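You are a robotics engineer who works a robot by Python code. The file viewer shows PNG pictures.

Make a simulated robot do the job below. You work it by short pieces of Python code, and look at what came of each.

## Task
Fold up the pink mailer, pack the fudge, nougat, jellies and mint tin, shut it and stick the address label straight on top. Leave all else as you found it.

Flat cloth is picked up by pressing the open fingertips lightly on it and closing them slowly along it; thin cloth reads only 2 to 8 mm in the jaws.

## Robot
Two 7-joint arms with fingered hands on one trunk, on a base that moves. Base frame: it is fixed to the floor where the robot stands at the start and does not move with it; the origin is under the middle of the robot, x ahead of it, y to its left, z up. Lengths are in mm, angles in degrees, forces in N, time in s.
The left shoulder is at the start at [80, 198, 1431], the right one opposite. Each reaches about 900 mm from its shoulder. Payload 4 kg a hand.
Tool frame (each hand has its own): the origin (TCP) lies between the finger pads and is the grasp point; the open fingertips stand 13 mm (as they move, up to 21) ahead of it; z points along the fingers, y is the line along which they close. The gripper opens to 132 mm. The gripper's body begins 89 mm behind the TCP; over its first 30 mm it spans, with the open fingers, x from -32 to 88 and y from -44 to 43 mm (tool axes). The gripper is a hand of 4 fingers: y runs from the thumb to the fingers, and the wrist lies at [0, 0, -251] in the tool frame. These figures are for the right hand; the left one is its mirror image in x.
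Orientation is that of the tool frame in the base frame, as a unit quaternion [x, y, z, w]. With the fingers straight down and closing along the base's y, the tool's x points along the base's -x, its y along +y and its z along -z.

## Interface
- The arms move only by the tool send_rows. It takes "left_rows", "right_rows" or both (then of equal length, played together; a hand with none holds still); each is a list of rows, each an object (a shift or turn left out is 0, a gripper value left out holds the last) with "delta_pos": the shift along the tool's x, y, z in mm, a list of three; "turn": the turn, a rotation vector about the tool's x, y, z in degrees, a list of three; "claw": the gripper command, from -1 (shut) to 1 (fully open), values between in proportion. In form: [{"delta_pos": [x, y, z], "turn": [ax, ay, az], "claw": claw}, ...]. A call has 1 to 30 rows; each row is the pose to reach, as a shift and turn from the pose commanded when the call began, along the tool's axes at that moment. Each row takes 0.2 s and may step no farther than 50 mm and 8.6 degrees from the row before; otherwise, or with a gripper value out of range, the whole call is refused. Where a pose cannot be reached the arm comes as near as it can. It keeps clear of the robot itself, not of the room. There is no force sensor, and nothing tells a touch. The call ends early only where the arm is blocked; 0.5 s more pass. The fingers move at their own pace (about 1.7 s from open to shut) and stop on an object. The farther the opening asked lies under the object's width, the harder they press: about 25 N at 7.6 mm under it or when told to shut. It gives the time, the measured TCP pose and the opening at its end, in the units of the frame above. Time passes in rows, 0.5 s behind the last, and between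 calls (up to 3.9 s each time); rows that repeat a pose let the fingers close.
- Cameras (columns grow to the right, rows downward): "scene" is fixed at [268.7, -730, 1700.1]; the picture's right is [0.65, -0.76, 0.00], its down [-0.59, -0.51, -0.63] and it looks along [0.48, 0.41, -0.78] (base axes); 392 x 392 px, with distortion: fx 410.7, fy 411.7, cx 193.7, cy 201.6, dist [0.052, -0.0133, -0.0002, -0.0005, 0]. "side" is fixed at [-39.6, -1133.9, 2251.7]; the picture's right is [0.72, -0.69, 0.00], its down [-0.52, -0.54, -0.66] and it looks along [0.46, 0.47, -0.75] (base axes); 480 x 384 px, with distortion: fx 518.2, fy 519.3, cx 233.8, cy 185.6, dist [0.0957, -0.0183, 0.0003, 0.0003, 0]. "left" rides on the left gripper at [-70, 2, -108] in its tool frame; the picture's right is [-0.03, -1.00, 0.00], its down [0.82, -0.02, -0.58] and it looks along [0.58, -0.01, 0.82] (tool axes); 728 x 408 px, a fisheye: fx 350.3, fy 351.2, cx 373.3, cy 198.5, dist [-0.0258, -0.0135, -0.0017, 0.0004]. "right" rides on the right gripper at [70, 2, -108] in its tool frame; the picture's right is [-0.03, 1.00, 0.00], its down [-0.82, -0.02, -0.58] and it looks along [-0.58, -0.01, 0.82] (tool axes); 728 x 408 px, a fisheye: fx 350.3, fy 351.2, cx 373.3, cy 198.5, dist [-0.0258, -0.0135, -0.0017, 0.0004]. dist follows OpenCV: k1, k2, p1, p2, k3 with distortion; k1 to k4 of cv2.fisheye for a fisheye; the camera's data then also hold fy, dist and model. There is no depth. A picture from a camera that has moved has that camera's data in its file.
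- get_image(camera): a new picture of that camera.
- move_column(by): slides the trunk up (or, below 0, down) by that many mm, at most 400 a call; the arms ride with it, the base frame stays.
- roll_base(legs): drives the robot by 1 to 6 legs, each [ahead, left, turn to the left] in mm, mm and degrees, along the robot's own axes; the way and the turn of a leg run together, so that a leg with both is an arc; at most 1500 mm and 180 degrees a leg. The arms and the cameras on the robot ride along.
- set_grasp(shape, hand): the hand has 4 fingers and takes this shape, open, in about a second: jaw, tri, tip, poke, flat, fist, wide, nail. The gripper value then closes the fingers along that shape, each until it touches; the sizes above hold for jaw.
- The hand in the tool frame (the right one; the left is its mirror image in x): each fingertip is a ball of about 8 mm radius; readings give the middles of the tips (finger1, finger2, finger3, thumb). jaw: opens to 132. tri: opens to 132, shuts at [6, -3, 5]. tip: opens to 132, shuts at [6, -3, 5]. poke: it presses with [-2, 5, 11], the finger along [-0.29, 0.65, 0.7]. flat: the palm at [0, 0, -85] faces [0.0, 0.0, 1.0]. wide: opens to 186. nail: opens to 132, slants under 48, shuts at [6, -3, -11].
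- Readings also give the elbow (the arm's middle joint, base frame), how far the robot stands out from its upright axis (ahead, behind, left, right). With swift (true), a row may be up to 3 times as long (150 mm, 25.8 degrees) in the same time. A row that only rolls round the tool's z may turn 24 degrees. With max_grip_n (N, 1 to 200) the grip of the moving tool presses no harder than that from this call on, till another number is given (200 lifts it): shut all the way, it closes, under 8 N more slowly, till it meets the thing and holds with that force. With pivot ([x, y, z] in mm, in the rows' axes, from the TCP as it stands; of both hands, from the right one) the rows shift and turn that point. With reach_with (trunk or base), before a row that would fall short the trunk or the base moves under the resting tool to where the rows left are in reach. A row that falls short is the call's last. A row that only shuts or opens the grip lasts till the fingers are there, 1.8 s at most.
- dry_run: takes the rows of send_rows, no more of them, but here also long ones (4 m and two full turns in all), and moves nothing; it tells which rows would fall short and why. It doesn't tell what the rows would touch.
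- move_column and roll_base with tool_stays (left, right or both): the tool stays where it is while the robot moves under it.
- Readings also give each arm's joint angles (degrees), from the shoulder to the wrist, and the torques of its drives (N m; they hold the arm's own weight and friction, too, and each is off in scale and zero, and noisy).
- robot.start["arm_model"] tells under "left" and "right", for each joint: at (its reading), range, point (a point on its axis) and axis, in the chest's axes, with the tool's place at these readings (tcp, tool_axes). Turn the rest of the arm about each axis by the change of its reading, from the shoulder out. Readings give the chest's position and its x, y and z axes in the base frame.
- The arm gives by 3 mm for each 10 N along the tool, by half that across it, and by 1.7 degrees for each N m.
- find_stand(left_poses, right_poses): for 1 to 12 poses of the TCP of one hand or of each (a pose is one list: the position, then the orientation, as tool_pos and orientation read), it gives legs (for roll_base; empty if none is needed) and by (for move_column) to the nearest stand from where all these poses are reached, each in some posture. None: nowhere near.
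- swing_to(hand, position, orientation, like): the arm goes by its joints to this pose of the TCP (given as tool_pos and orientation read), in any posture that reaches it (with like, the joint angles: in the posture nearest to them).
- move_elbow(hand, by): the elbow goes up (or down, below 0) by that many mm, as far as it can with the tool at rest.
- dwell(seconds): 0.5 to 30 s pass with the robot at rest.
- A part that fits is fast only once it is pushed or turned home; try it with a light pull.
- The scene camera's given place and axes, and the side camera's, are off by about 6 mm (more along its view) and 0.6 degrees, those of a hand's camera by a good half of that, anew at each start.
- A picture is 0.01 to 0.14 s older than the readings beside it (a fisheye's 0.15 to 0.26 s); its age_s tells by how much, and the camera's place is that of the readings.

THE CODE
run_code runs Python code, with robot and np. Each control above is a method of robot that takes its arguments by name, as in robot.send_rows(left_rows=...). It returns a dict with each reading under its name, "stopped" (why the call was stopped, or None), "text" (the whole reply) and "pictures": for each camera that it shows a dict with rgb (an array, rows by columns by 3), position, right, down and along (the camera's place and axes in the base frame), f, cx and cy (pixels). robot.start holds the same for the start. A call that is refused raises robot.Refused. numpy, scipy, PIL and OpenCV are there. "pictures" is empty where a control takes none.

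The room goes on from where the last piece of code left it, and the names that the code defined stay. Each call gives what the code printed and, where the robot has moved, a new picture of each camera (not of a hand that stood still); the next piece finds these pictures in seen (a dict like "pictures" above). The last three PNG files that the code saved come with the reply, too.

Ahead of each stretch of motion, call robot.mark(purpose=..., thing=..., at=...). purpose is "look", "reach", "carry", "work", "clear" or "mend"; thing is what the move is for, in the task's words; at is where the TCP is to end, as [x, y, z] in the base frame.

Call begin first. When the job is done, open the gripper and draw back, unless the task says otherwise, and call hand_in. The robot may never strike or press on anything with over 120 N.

Request:
begin()

```text
The code runs in /workdir/runs/start0.
clock: 0.0
left_tool_pos: [458.6, -19.5, 972.0]
left_orientation: [0.0, 1.0, 0.0, -0.001]
left_finger_gap: 131.9
left_shape: jaw
left_fingertips: [[-17.6, 73.9, 5.0], [18.4, 74.3, 5.4], [18.0, -74.5, 4.8], [-16.9, -73.9, 4.9]]
left_joint angles: [-29.7, 10.0, 18.3, 85.5, 117.8, 150.5, -122.5]
left_joint torques: [1.19, 10.84, 6.93, 3.93, 0.21, -0.11, 0.11]
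left_elbow: [202.1, 130.1, 1134.2]
right_tool_pos: [355.5, -291.1, 972.0]
right_orientation: [0.0, 1.0, 0.0, -0.001]
right_finger_gap: 132.0
right_shape: jaw
right_fingertips: [[17.6, 73.4, 5.0], [-17.8, 73.6, 4.2], [-18.6, -73.9, 5.1], [17.9, -74.4, 4.9]]
right_joint angles: [18.9, -41.6, 64.7, 84.9, 127.5, 138.0, 18.6]
right_joint torques: [0.75, 3.7, 9.42, 7.13, 0.14, 0.09, -0.11]
right_elbow: [68.6, -194.2, 1168.0]
trunk travel left (down, up): [-840.0, 0.0]
robot x, y, heading: [-2.2, -2.3, 0.2]
stands out: [554.0, 275.0, 289.0, 374.0]
chest position: [2.3, -1.0, 1429.5]
chest axes: [[1.0, 0.0, -0.0015], [0.0, 1.0, 0.0007], [0.0015, -0.0007, 1.0]]
at 0 s; pictures: scene, right, left, side
```

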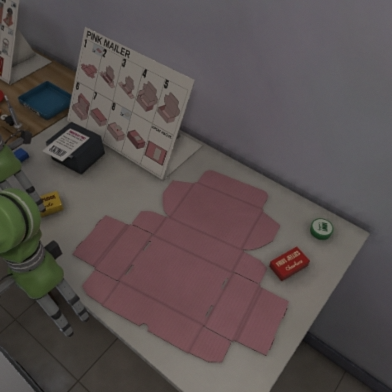

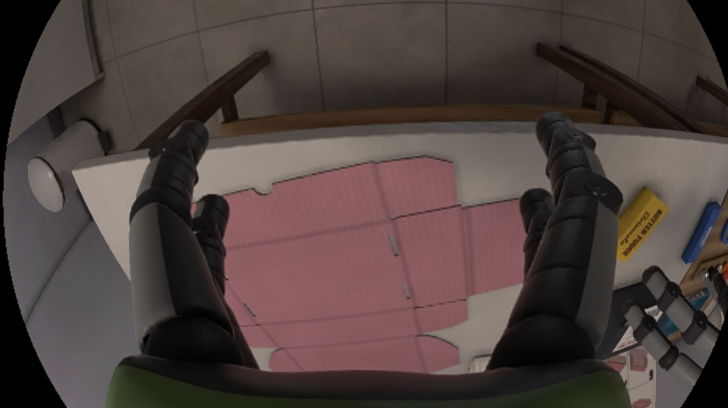

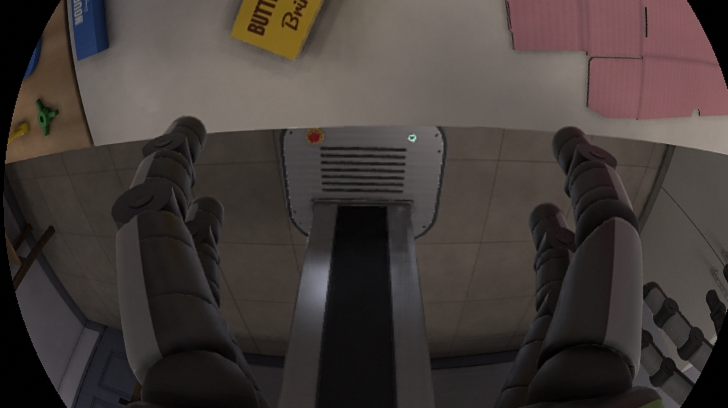

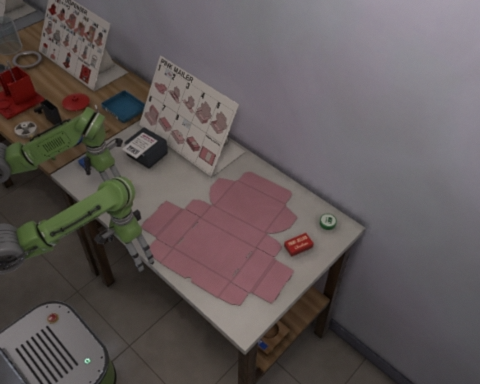

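```python
import numpy as np, cv2, os, json
from PIL import Image
print(robot.start.keys())
for k,v in robot.start.items():
    if k not in('pictures','text'): print(k, v)
for k,v in robot.start['pictures'].items():
    print(k,{a:(b if a!='rgb' else b.shape) for a,b in v.items()})
def save(img,name,box=None,s=1):
    if box: img=img[box[1]:box[3],box[0]:box[2]]
    im=cv2.resize(img,None,fx=s,fy=s,interpolation=cv2.INTER_CUBIC)
    Image.fromarray(im).save(name)
P=robot.start['pictures']
save(P['scene']['rgb'],'a.png',None,3)
save(P['scene']['rgb'],'b.png',(60,15,210,190),7)
save(P['side']['rgb'],'c.png',(40,40,380,360),3.5)
print(os.listdir('.'))
```

```text
dict_keys(['stopped', 'text', 'clock', 'left_tool_pos', 'left_orientation', 'left_finger_gap', 'left_shape', 'left_fingertips', 'left_joint angles', 'left_joint torques', 'left_elbow', 'right_tool_pos', 'right_orientation', 'right_finger_gap', 'right_shape', 'right_fingertips', 'right_joint angles', 'right_joint torques', 'right_elbow', 'trunk travel left (down, up)', 'robot x, y, heading', 'stands out', 'chest position', 'chest axes', 'pictures', 'arm_model'])
stopped None
clock 0.0
left_tool_pos [458.6, -19.5, 972.0]
left_orientation [0.0, 1.0, 0.0, -0.001]
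left_finger_gap 131.9
left_shape jaw
left_fingertips [[-17.6, 73.9, 5.0], [18.4, 74.3, 5.4], [18.0, -74.5, 4.8], [-16.9, -73.9, 4.9]]
left_joint angles [-29.7, 10.0, 18.3, 85.5, 117.8, 150.5, -122.5]
left_joint torques [1.19, 10.84, 6.93, 3.93, 0.21, -0.11, 0.11]
left_elbow [202.1, 130.1, 1134.2]
right_tool_pos [355.5, -291.1, 972.0]
right_orientation [0.0, 1.0, 0.0, -0.001]
right_finger_gap 132.0
right_shape jaw
right_fingertips [[17.6, 73.4, 5.0], [-17.8, 73.6, 4.2], [-18.6, -73.9, 5.1], [17.9, -74.4, 4.9]]
right_joint angles [18.9, -41.6, 64.7, 84.9, 127.5, 138.0, 18.6]
right_joint torques [0.75, 3.7, 9.42, 7.13, 0.14, 0.09, -0.11]
right_elbow [68.6, -194.2, 1168.0]
trunk travel left (down, up) [-840.0, 0.0]
robot x, y, heading [-2.2, -2.3, 0.2]
stands out [554.0, 275.0, 289.0, 374.0]
chest position [2.3, -1.0, 1429.5]
chest axes [[1.0, 0.0, -0.0015], [0.0, 1.0, 0.0007], [0.0015, -0.0007, 1.0]]
arm_model {'left': {'at': [-29.71, 9.99, 18.28, 85.46, 117.79, 150.45, -122.5], 'range': [[-107.0, 107.0], [-66.0, 124.0], [-26.0, 95.0], [2.0, 147.0], [-164.0, 164.0], [-164.0, 164.0], [-172.0, 172.0]], 'point': [[77.7, 198.6, 100.2], [77.8, 198.6, 0.1], [103.4, 184.0, -165.2], [200.2, 128.8, -295.9], [290.5, 77.3, -289.4], [455.3, -16.8, -205.6], [455.4, -16.8, -275.6]], 'axis': [[-0.0015, 0.0007, 1.0], [-0.4956, -0.8686, -0.0001], [-0.4956, -0.8686, -0.0001], [-0.4956, -0.8686, -0.0001], [-0.7945, 0.4533, -0.404], [-0.4662, 0.7307, 0.4987], [-0.002, 0.0007, 1.0]], 'slides': [False, False, False, False, False, False, False], 'tcp': [455.8, -17.0, -456.9], 'tool_axes': [[-1.0, 0.0, -0.002], [0.0, 1.0, -0.0007], [0.002, -0.0007, -1.0]]}, 'right': {'at': [18.86, -41.61, 64.67, 84.85, 127.51, 138.0, 18.65], 'range': [[-107.0, 107.0], [-66.0, 124.0], [-26.0, 95.0], [2.0, 147.0], [-164.0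, 164.0], [-164.0, 164.0], [-172.0, 172.0]], 'point': [[77.7, -196.4, 100.4], [77.8, -196.5, 0.4], [-27.5, -160.5, -125.3], [66.3, -192.6, -265.6], [164.7, -226.2, -269.7], [351.4, -290.0, -205.5], [351.6, -290.1, -275.5]], 'axis': [[0.0015, -0.0007, -1.0], [-0.3233, -0.9463, 0.0002], [-0.3233, -0.9463, 0.0002], [-0.3233, -0.9463, 0.0002], [0.9, -0.3074, 0.3092], [0.8215, 0.2765, -0.4987], [0.0021, -0.0008, -1.0]], 'slides': [False, False, False, False, False, False, False], 'tcp': [352.0, -290.2, -456.9], 'tool_axes': [[-1.0, 0.0, -0.0021], [0.0, 1.0, -0.0008], [0.0021, -0.0008, -1.0]]}}
scene {'position': array([ 268.7, -730. , 1700.1]), 'right': array([ 0.6519, -0.7583,  0.    ]), 'down': array([-0.5884, -0.5059, -0.6308]), 'along': array([ 0.4783,  0.4112, -0.776 ]), 'f': 410.7, 'cx': 193.7, 'cy': 201.6, 'fy': 411.7, 'dist': array([ 0.052 , -0.0133, -0.0002, -0.0005,  0.    ]), 'model': 'radial', 'age_s': 0.021, 'rgb': (392, 392, 3)}
right {'position': array([ 285.1, -290. , 1080.4]), 'right': array([2.550e-02, 9.997e-01, 6.000e-04]), 'down': array([ 0.8164, -0.0211,  0.5771]), 'along': array([ 0.5769, -0.0143, -0.8167]), 'f': 350.3, 'cx': 373.3, 'cy': 198.5, 'fy': 351.2, 'dist': array([-0.0258, -0.0135, -0.0017,  0.0004]), 'model': 'fisheye', 'age_s': 0.218, 'rgb': (408, 728, 3)}
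left {'position': array([ 528.6,  -16.9, 1080.6]), 'right': array([ 2.460e-02, -9.997e-01,  2.000e-04]), 'down': array([-0.8148, -0.02  ,  0.5794]), 'along': array([-0.5792, -0.0144, -0.8151]), 'f': 350.3, 'cx': 373.3, 'cy': 198.5, 'fy': 351.2, 'dist': array([-0.0258, -0.0135, -0.0017,  0.0004]), 'model': 'fisheye', 'age_s': 0.191, 'rgb': (408, 728, 3)}
side {'position': array([  -39.6, -1133.9,  2251.7]), 'right': array([ 0.7195, -0.6945,  0.    ]), 'down': array([-0.5217, -0.5405, -0.6601]), 'along': array([ 0.4584,  0.4749, -0.7512]), 'f': 518.2, 'cx': 233.8, 'cy': 185.6, 'fy': 519.3, 'dist': array([ 0.0957, -0.0183,  0.0003,  0.0003,  0.    ]), 'model': 'radial', 'age_s': 0.03, 'rgb': (384, 480, 3)}
['now.json', '.link', '.new', 'a.png', '.mark', 'c.png', '.shown', 'printed.txt', 'pics', 'b.png']
at 0 s; pictures: a.png, b.png, c.png
```

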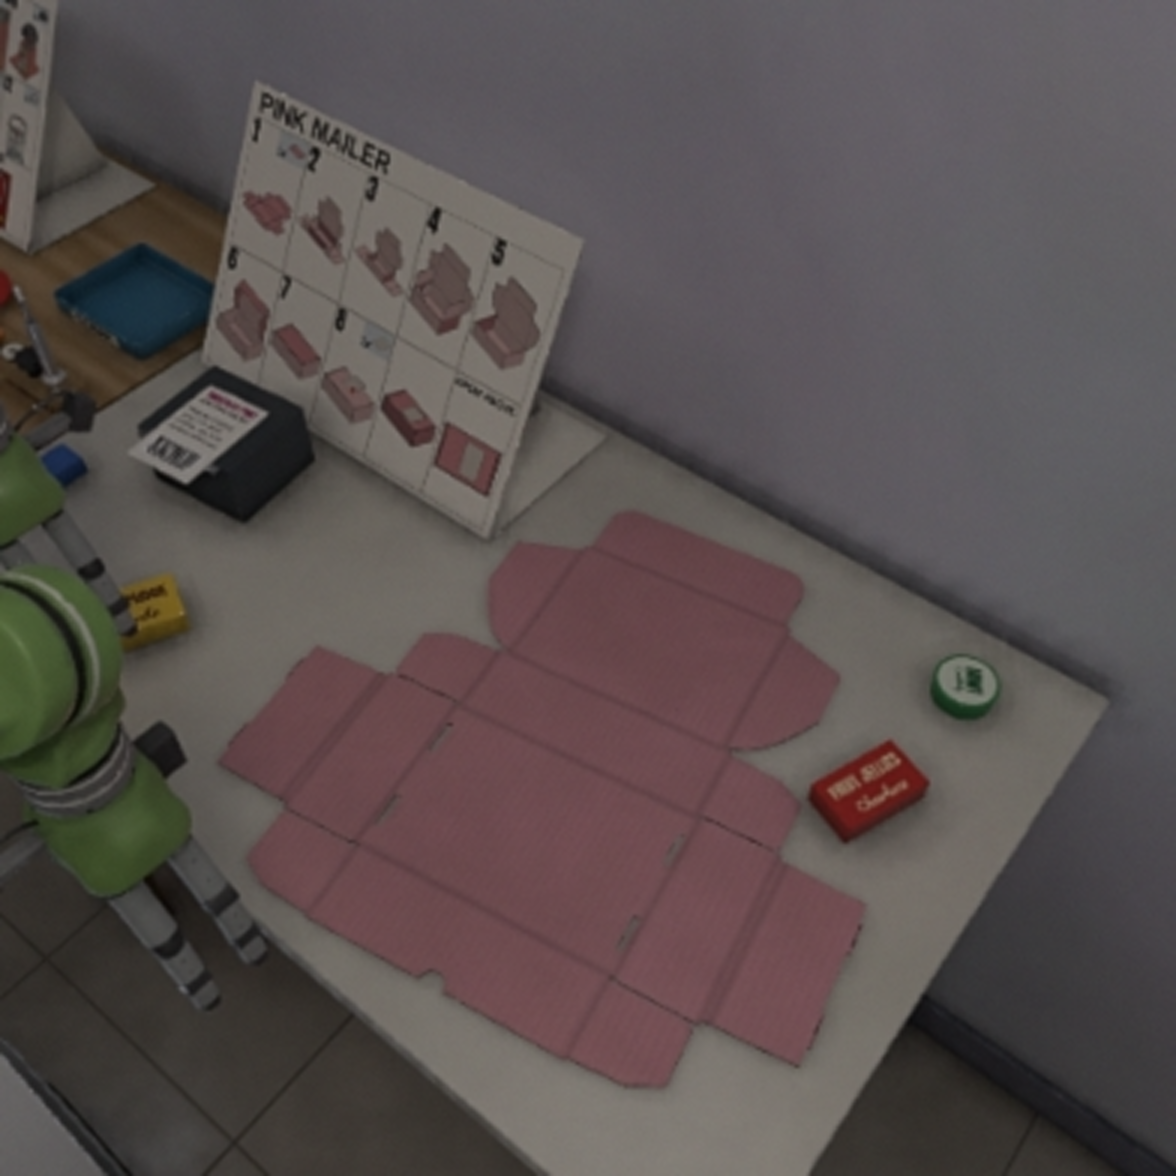

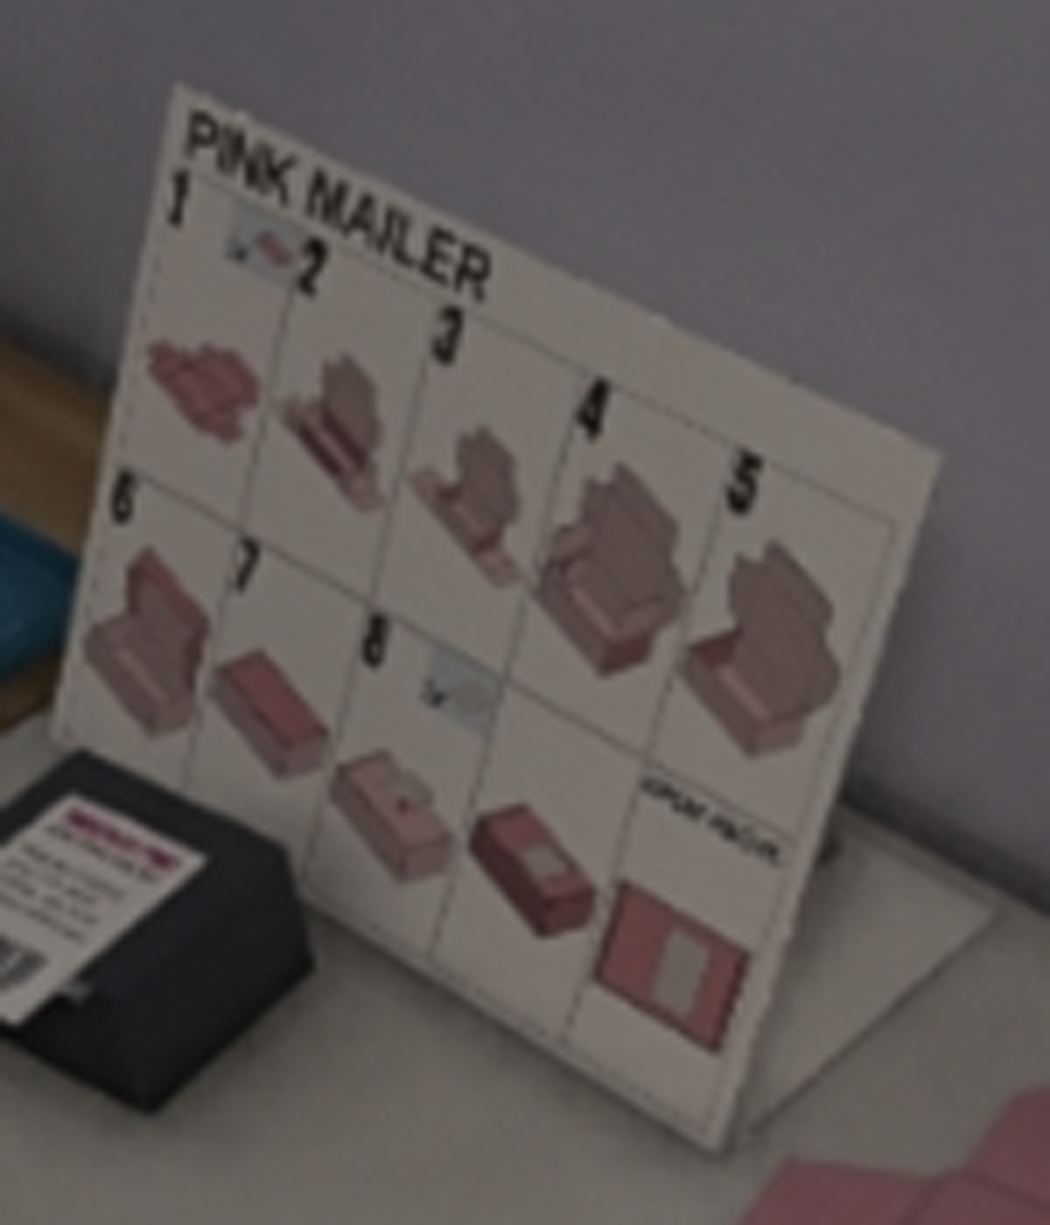

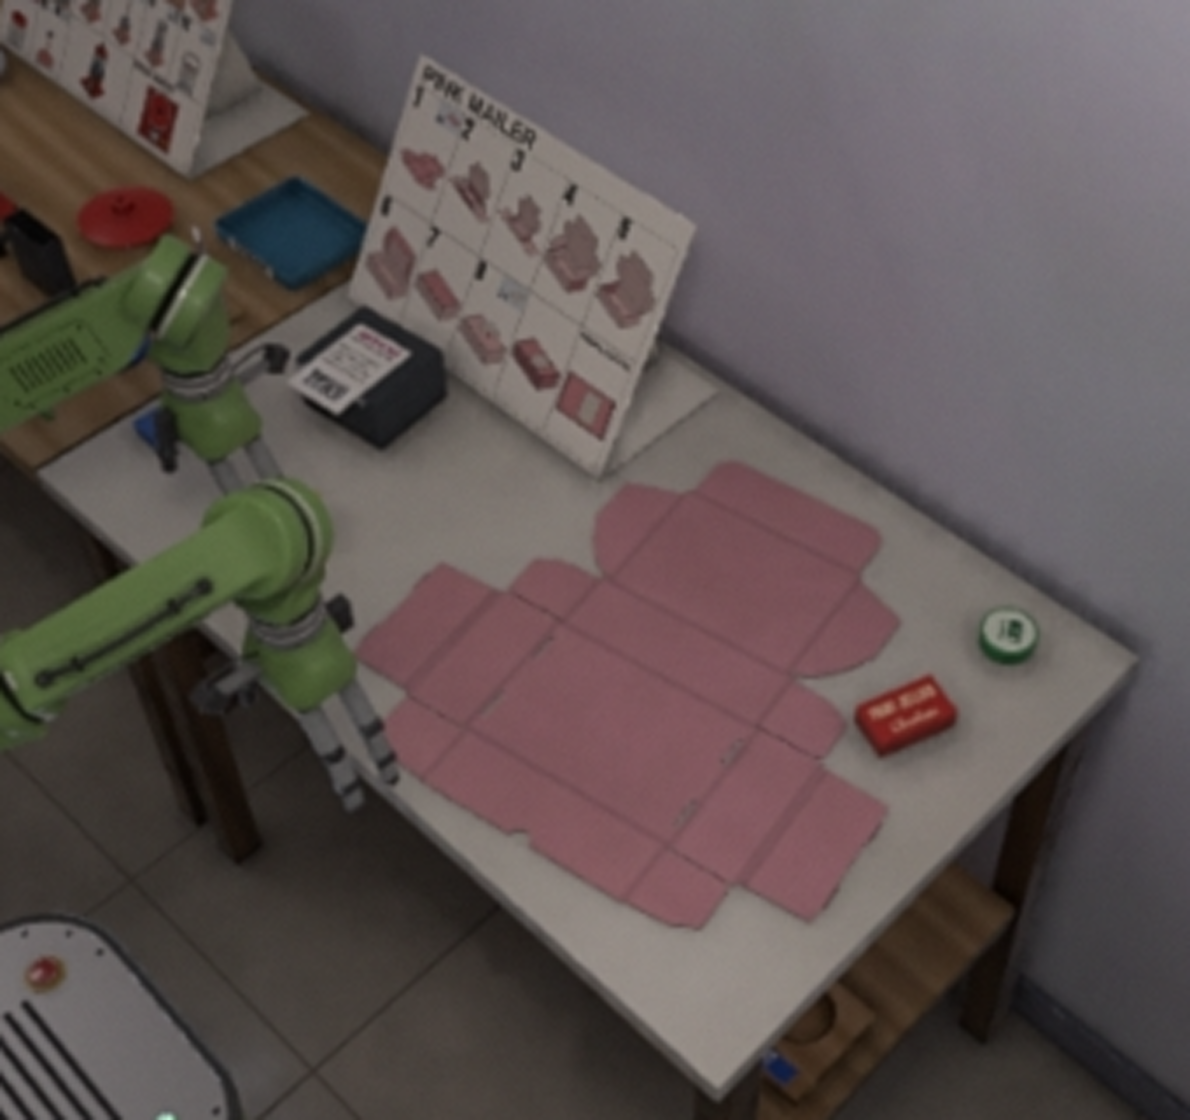

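```python
from scipy.spatial.transform import Rotation as Rot
from scipy.optimize import least_squares
np.set_printoptions(precision=1,suppress=True,linewidth=160)
def Rc(c): return np.array([c['right'],c['down'],c['along']])
def Kc(c): return np.array([[c['f'],0,c['cx']],[0,c['fy'],c['cy']],[0,0,1.]])
def proj(c,X):
    X=np.asarray(X,float); sh=X.shape[:-1]
    q=(X.reshape(-1,3)-c['position'])@Rc(c).T
    d=c['dist']
    if c['model']=='fisheye':
        r=np.hypot(q[:,0],q[:,1])+1e-12; th=np.arctan2(r,q[:,2])
        td=th*(1+d[0]*th**2+d[1]*th**4+d[2]*th**6+d[3]*th**8)
        u=q[:,0]/r*td; v=q[:,1]/r*td
        bad=th>1.45; u[bad]=1e3; v[bad]=1e3
    else:
        x=q[:,0]/q[:,2]; y=q[:,1]/q[:,2]; r2=x*x+y*y
        k=1+d[0]*r2+d[1]*r2**2+d[4]*r2**3
        u=x*k+2*d[2]*x*y+d[3]*(r2+2*x*x); v=y*k+d[2]*(r2+2*y*y)+2*d[3]*x*y
    return np.stack([u*c['f']+c['cx'],v*c['fy']+c['cy']],-1).reshape(sh+(2,))
def ray(c,uv):
    uv=np.array(uv,float).reshape(1,1,2)
    if c['model']=='fisheye':
        x=(uv[0,0,0]-c['cx'])/c['f']; y=(uv[0,0,1]-c['cy'])/c['fy']; td=np.hypot(x,y); th=td; d=c['dist']
        for _ in range(30): th=td/(1+d[0]*th**2+d[1]*th**4+d[2]*th**6+d[3]*th**8)
        v=np.array([x/td*np.sin(th),y/td*np.sin(th),np.cos(th)])
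    else:
        p=cv2.undistortPoints(uv,Kc(c),c['dist'])[0,0]; v=np.array([p[0],p[1],1])
    v=v@Rc(c); return v/np.linalg.norm(v)
def onz(c,uv,z):
    d=ray(c,uv); return c['position']+d*(z-c['position'][2])/d[2]
def tri(*obs):
    A=np.zeros((3,3));b=np.zeros(3)
    for c,uv in obs:
        d=ray(c,uv);M=np.eye(3)-np.outer(d,d);A+=M;b+=M@c['position']
    X=np.linalg.solve(A,b)
    return X,[round(float(np.linalg.norm(proj(c,X)-uv)),1) for c,uv in obs]
def avg(cam,n=6):
    L=[robot.get_image(camera=cam)['pictures'][cam] for _ in range(n)]
    c=dict(L[-1]); c['rgb']=np.mean([l['rgb'].astype(float) for l in L],0); return c
def bright(img,g=1.0):
    img=np.asarray(img,float); m=np.percentile(img,99.5)
    return (np.clip(img/m,0,1)**g*255).astype(np.uint8)
def ortho(c,z,xr,yr,s=1.5):
    # picture up = +x, picture left = +y
    xs=np.arange(xr[1],xr[0],-1/s); ys=np.arange(yr[1],yr[0],-1/s)
    Y,X=np.meshgrid(ys,xs); uv=proj(c,np.stack([X,Y,np.full_like(X,z)],-1)).astype(np.float32)
    im=cv2.remap(bright(c['rgb']),uv[...,0],uv[...,1],cv2.INTER_CUBIC)
    return im
def grid(im,xr,yr,s,step=50):
    im=im.copy()
    for x in range(int(np.ceil(xr[0]/step)*step),int(xr[1]),step):
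        r=int((xr[1]-x)*s); cv2.line(im,(0,r),(12,r),(255,255,0),1); cv2.putText(im,str(x),(14,r+4),0,0.4,(255,255,0),1)
        for y in range(int(np.ceil(yr[0]/step)*step),int(yr[1]),step):
            cc=int((yr[1]-y)*s); cv2.drawMarker(im,(cc,r),(0,255,255),cv2.MARKER_CROSS,5,1)
    for y in range(int(np.ceil(yr[0]/step)*step),int(yr[1]),step):
        cc=int((yr[1]-y)*s); cv2.putText(im,str(y),(cc-14,12),0,0.4,(255,255,0),1)
    return im
C0={k:avg(k,6) for k in ['scene','side','left','right']}
print(robot.get_image(camera='scene')['text'])
save(bright(C0['right']['rgb']),'a.png',None,2)
save(bright(C0['left']['rgb']),'b.png',None,2)
save(bright(C0['scene']['rgb']),'c.png',(60,15,210,190),7)
```

```text
taken
at 0 s; pictures: a.png, b.png, c.png
```

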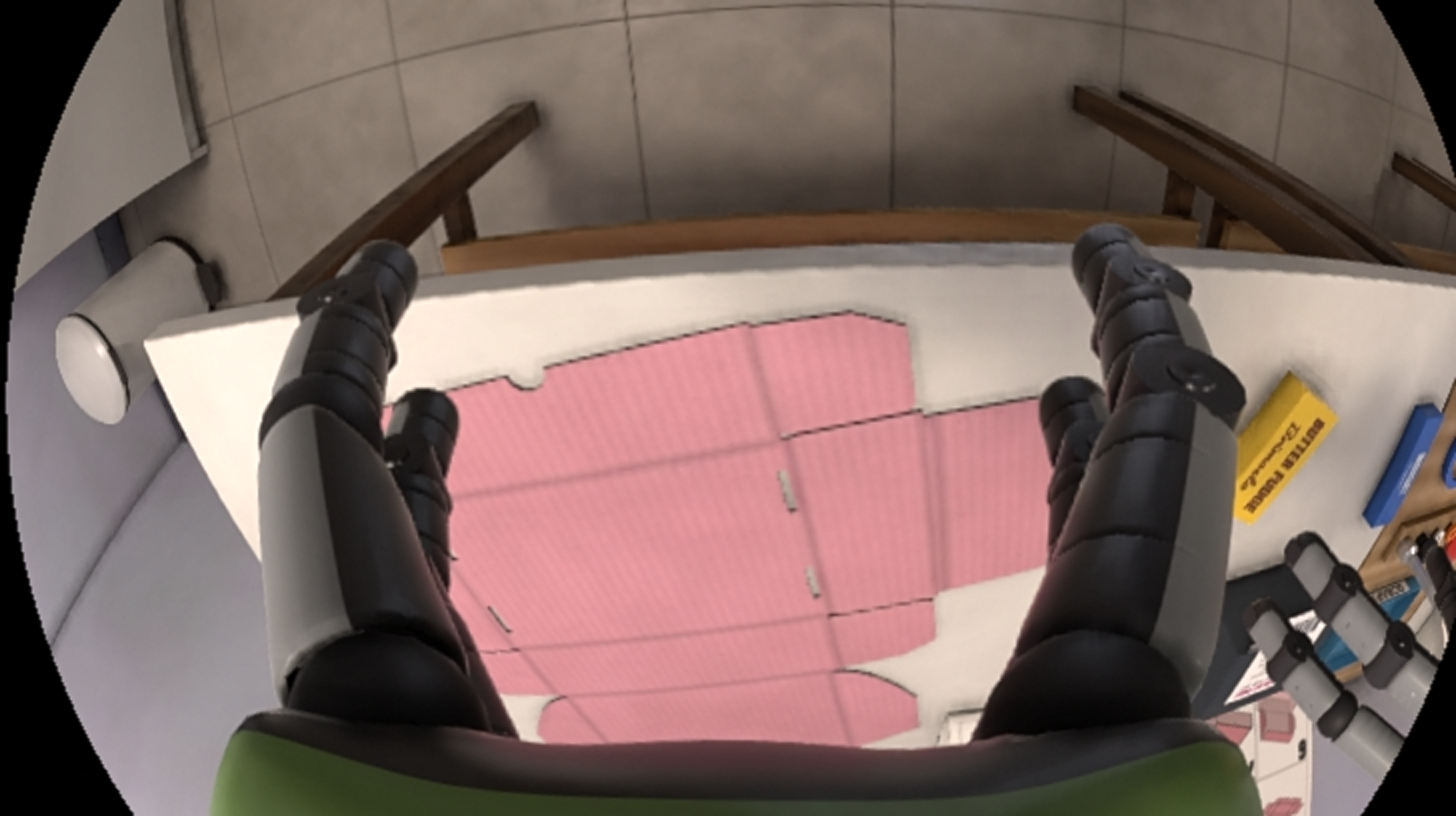

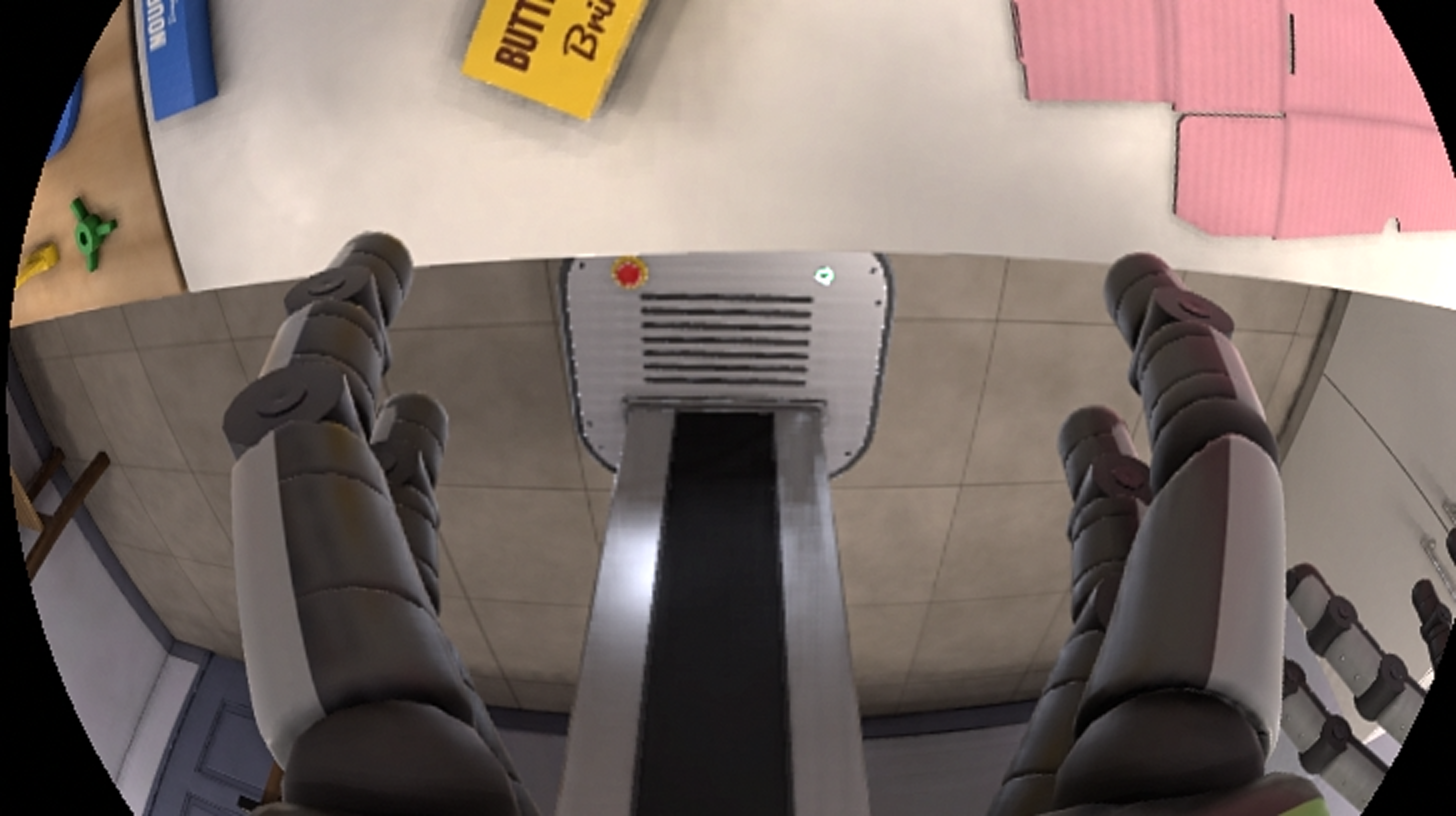

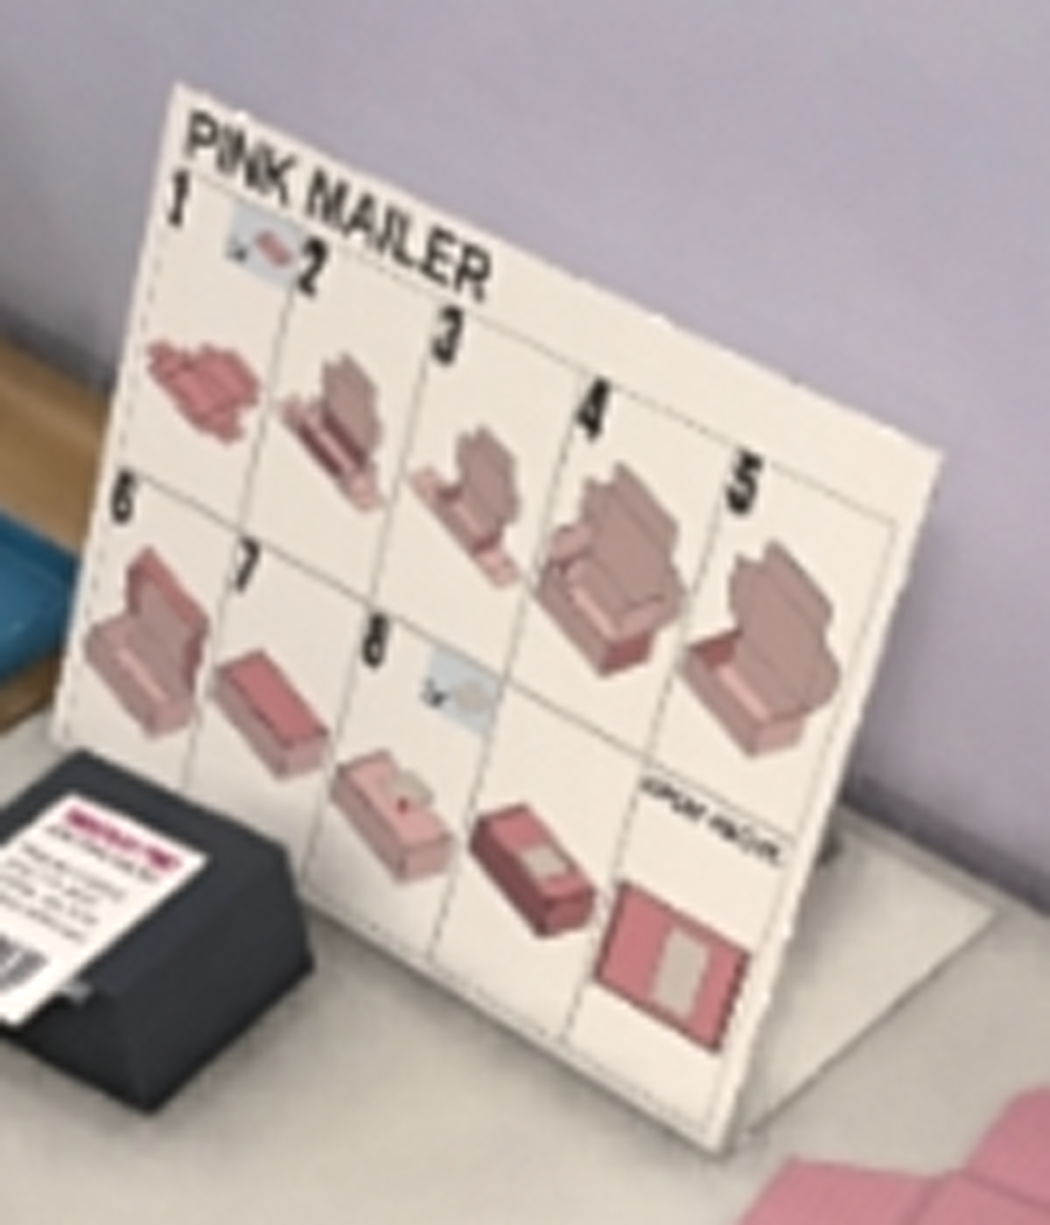

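```python
def U(u,v,s,o=(0,0)): return np.array([(u+.5)/s-.5+o[0],(v+.5)/s-.5+o[1]])
sc,sd,L,R=C0['scene'],C0['side'],C0['left'],C0['right']
pts={
'base FL':[(sc,U(355,842,3)),(sd,U(470,727,3.5,(40,40))),(R,U(783,438,2)),(L,U(1284,116,2))],
'base BL':[(sc,U(462,700,3)),(sd,U(563,619,3.5,(40,40))),(R,U(828,615,2))],
'base BR':[(sc,U(704,818,3)),(sd,U(757,725,3.5,(40,40))),(R,U(518,650,2))],
'front wall L':[(sc,U(308,917,3)),(sd,U(424,779,3.5,(40,40))),(R,U(748,325,2)),(L,U(1276,238,2))],
'inner L front':[(sc,U(220,762,3)),(sd,U(358,657,3.5,(40,40))),(L,U(1027,99,2))],
'table FR':[(sd,U(718,1090,3.5,(40,40))),(R,U(144,342,2))],
'lid hinge L':[(sc,U(503,651,3)),(sd,U(606,577,3.5,(40,40))),(R,U(838,671,2))],
}
for k,o in pts.items(): print(k,*tri(*o), '| hands only' , tri(*o[2:])[0] if len(o)==4 else '')
```

```text
base FL [ 509.  -278.   805.7] [2.4, 0.5, 3.6, 1.8] | hands only [ 507.  -278.6  805.3]
base BL [ 665.6 -242.4  799.4] [2.6, 1.8, 3.0] | hands only 
base BR [ 712.5 -471.5  800.2] [2.9, 2.0, 1.8] | hands only 
front wall L [ 442.5 -294.9  805.2] [2.5, 1.1, 3.2, 1.5] | hands only [ 441.3 -294.7  805.8]
inner L front [ 486.8 -134.   803. ] [2.4, 1.3, 1.6] | hands only 
table FR [ 431.  -693.4  793.7] [0.4, 0.9] | hands only 
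lid hinge L [ 730.6 -233.   802.2] [1.6, 1.2, 1.2] | hands only
at 0 s; pictures: none, as the robot has not moved
```

```python
xr=(380,1050);yr=(-750,300)
Image.fromarray(grid(ortho(sc,804,xr,yr,1.4),xr,yr,1.4)).save('a.png')
xr=(400,800);yr=(-620,-80)
Image.fromarray(grid(ortho(R,804,xr,yr,2.4),xr,yr,2.4)).save('b.png')
xr=(380,1050);yr=(-750,300)
Image.fromarray(grid(ortho(sd,804,xr,yr,1.4),xr,yr,1.4)).save('c.png')
```

```text
at 0 s; pictures: a.png, b.png, c.png
```

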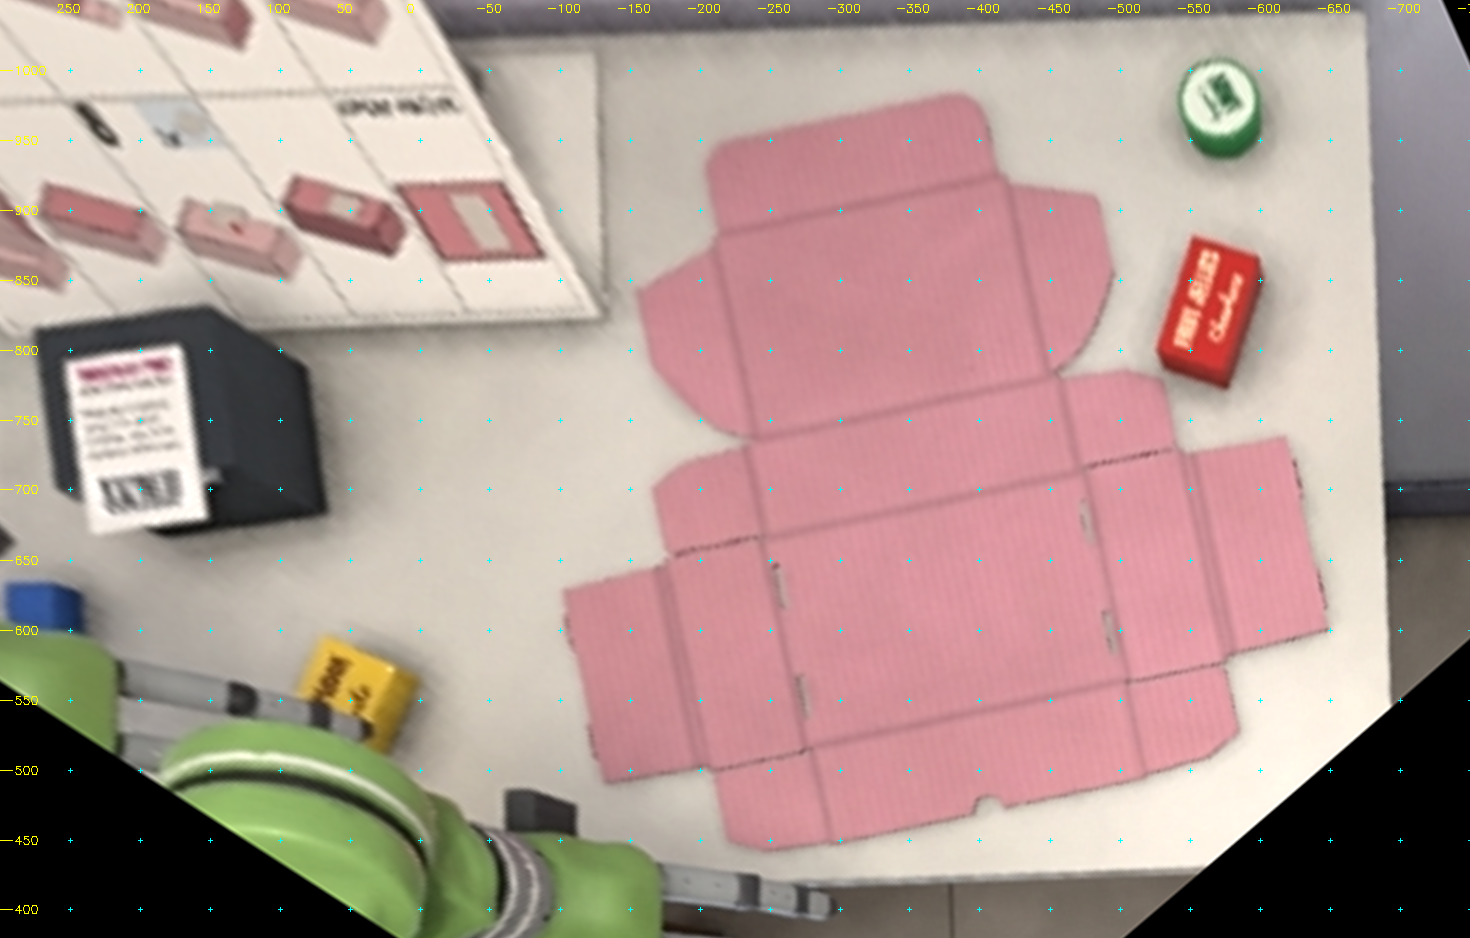

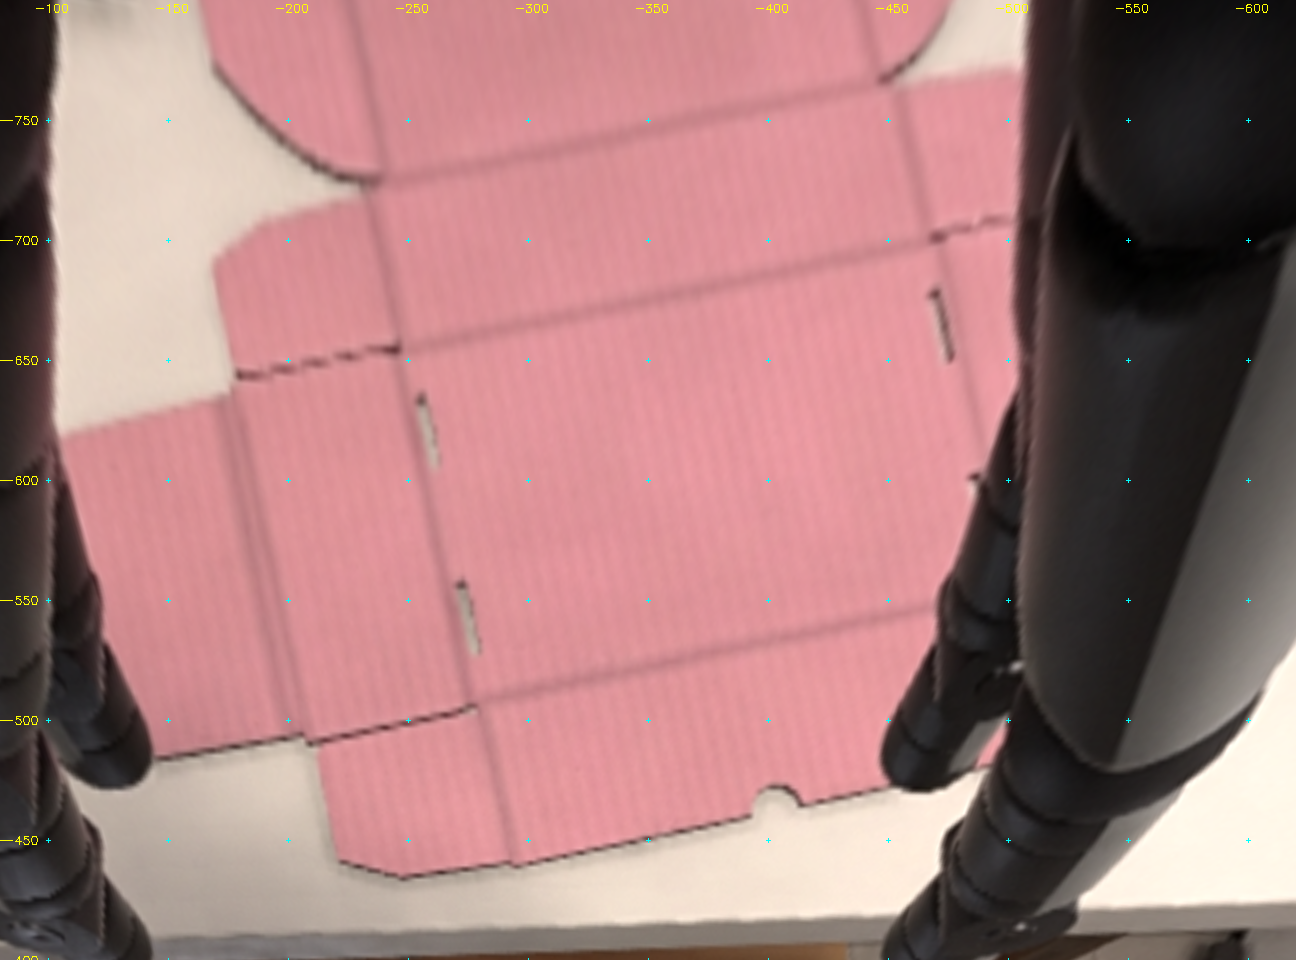

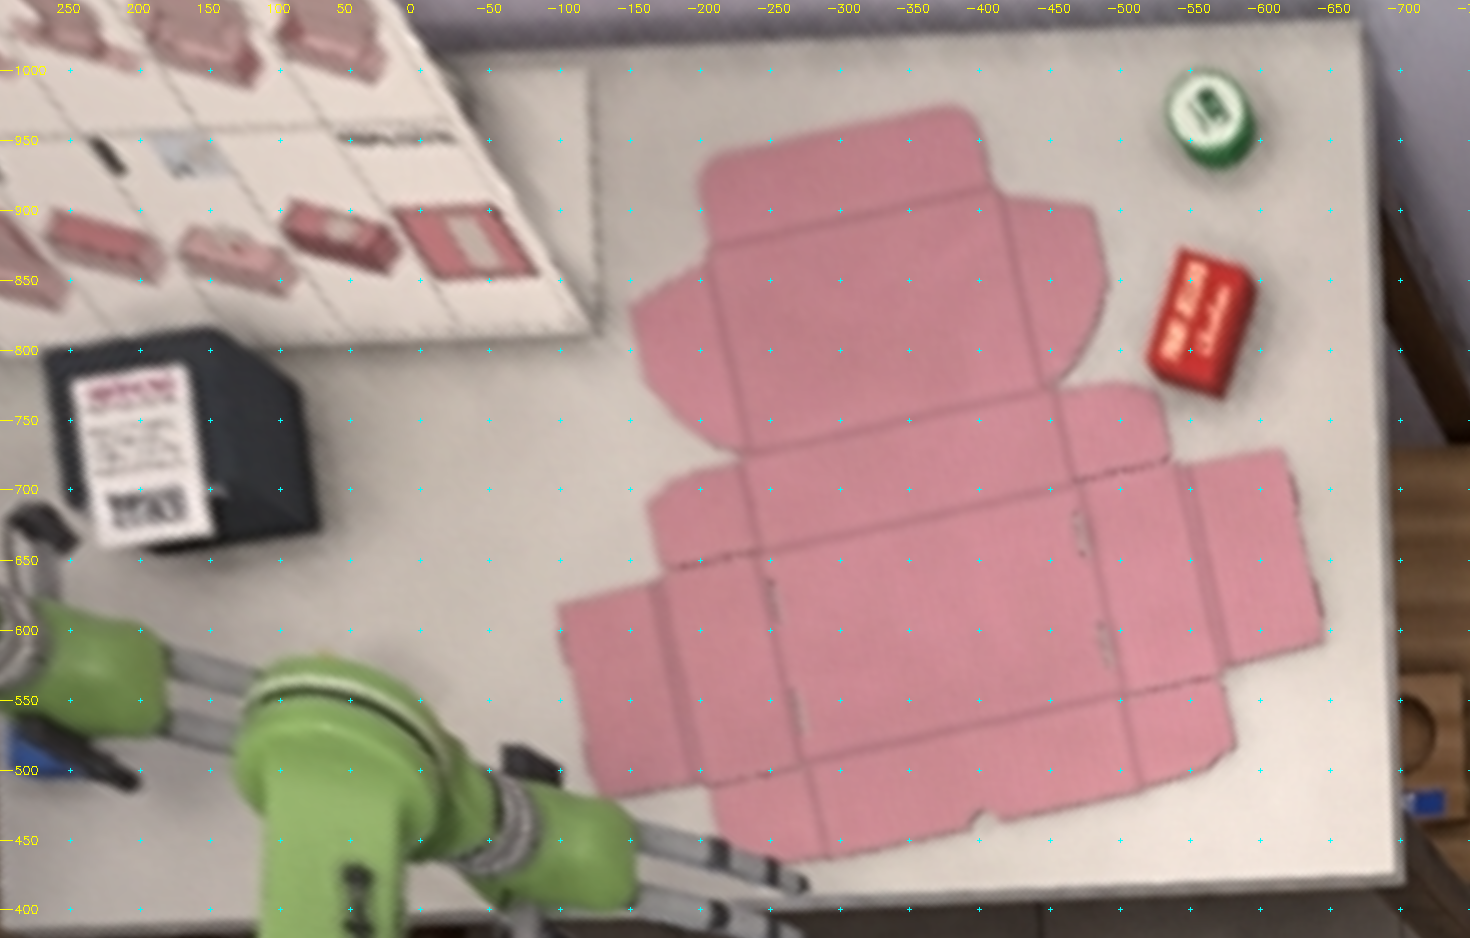

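```python
print([m for m in dir(robot) if not m.startswith('_')])
save(bright(R['rgb']),'a.png',(110,100,290,370),4.5)
save(bright(L['rgb']),'b.png',(500,0,728,400),3.5)
save(bright(sd['rgb'],0.7),'c.png',(0,90,190,384),4.5)
print(onz(sd,(108,355),250),onz(sd,(57,303),250),onz(sd,(108,355),300),onz(sd,(57,303),300))
print(tri((sd,(52.5,318.5)),(L,U(630,273,2))),tri((sd,(87.5,361)),(L,U(824,274,2))))
```

```text
['Refused', 'start']
[ 206.9 -162.8  250. ] [184.  176.6 250. ] [ 200.7 -187.   300. ] [178.4 143.8 300. ]
(array([134.1, 128. , 248.2]), [0.1, 0.1]) (array([ 137.6, -127. ,  249. ]), [0.3, 0.4])
at 0 s; pictures: a.png, b.png, c.png
```

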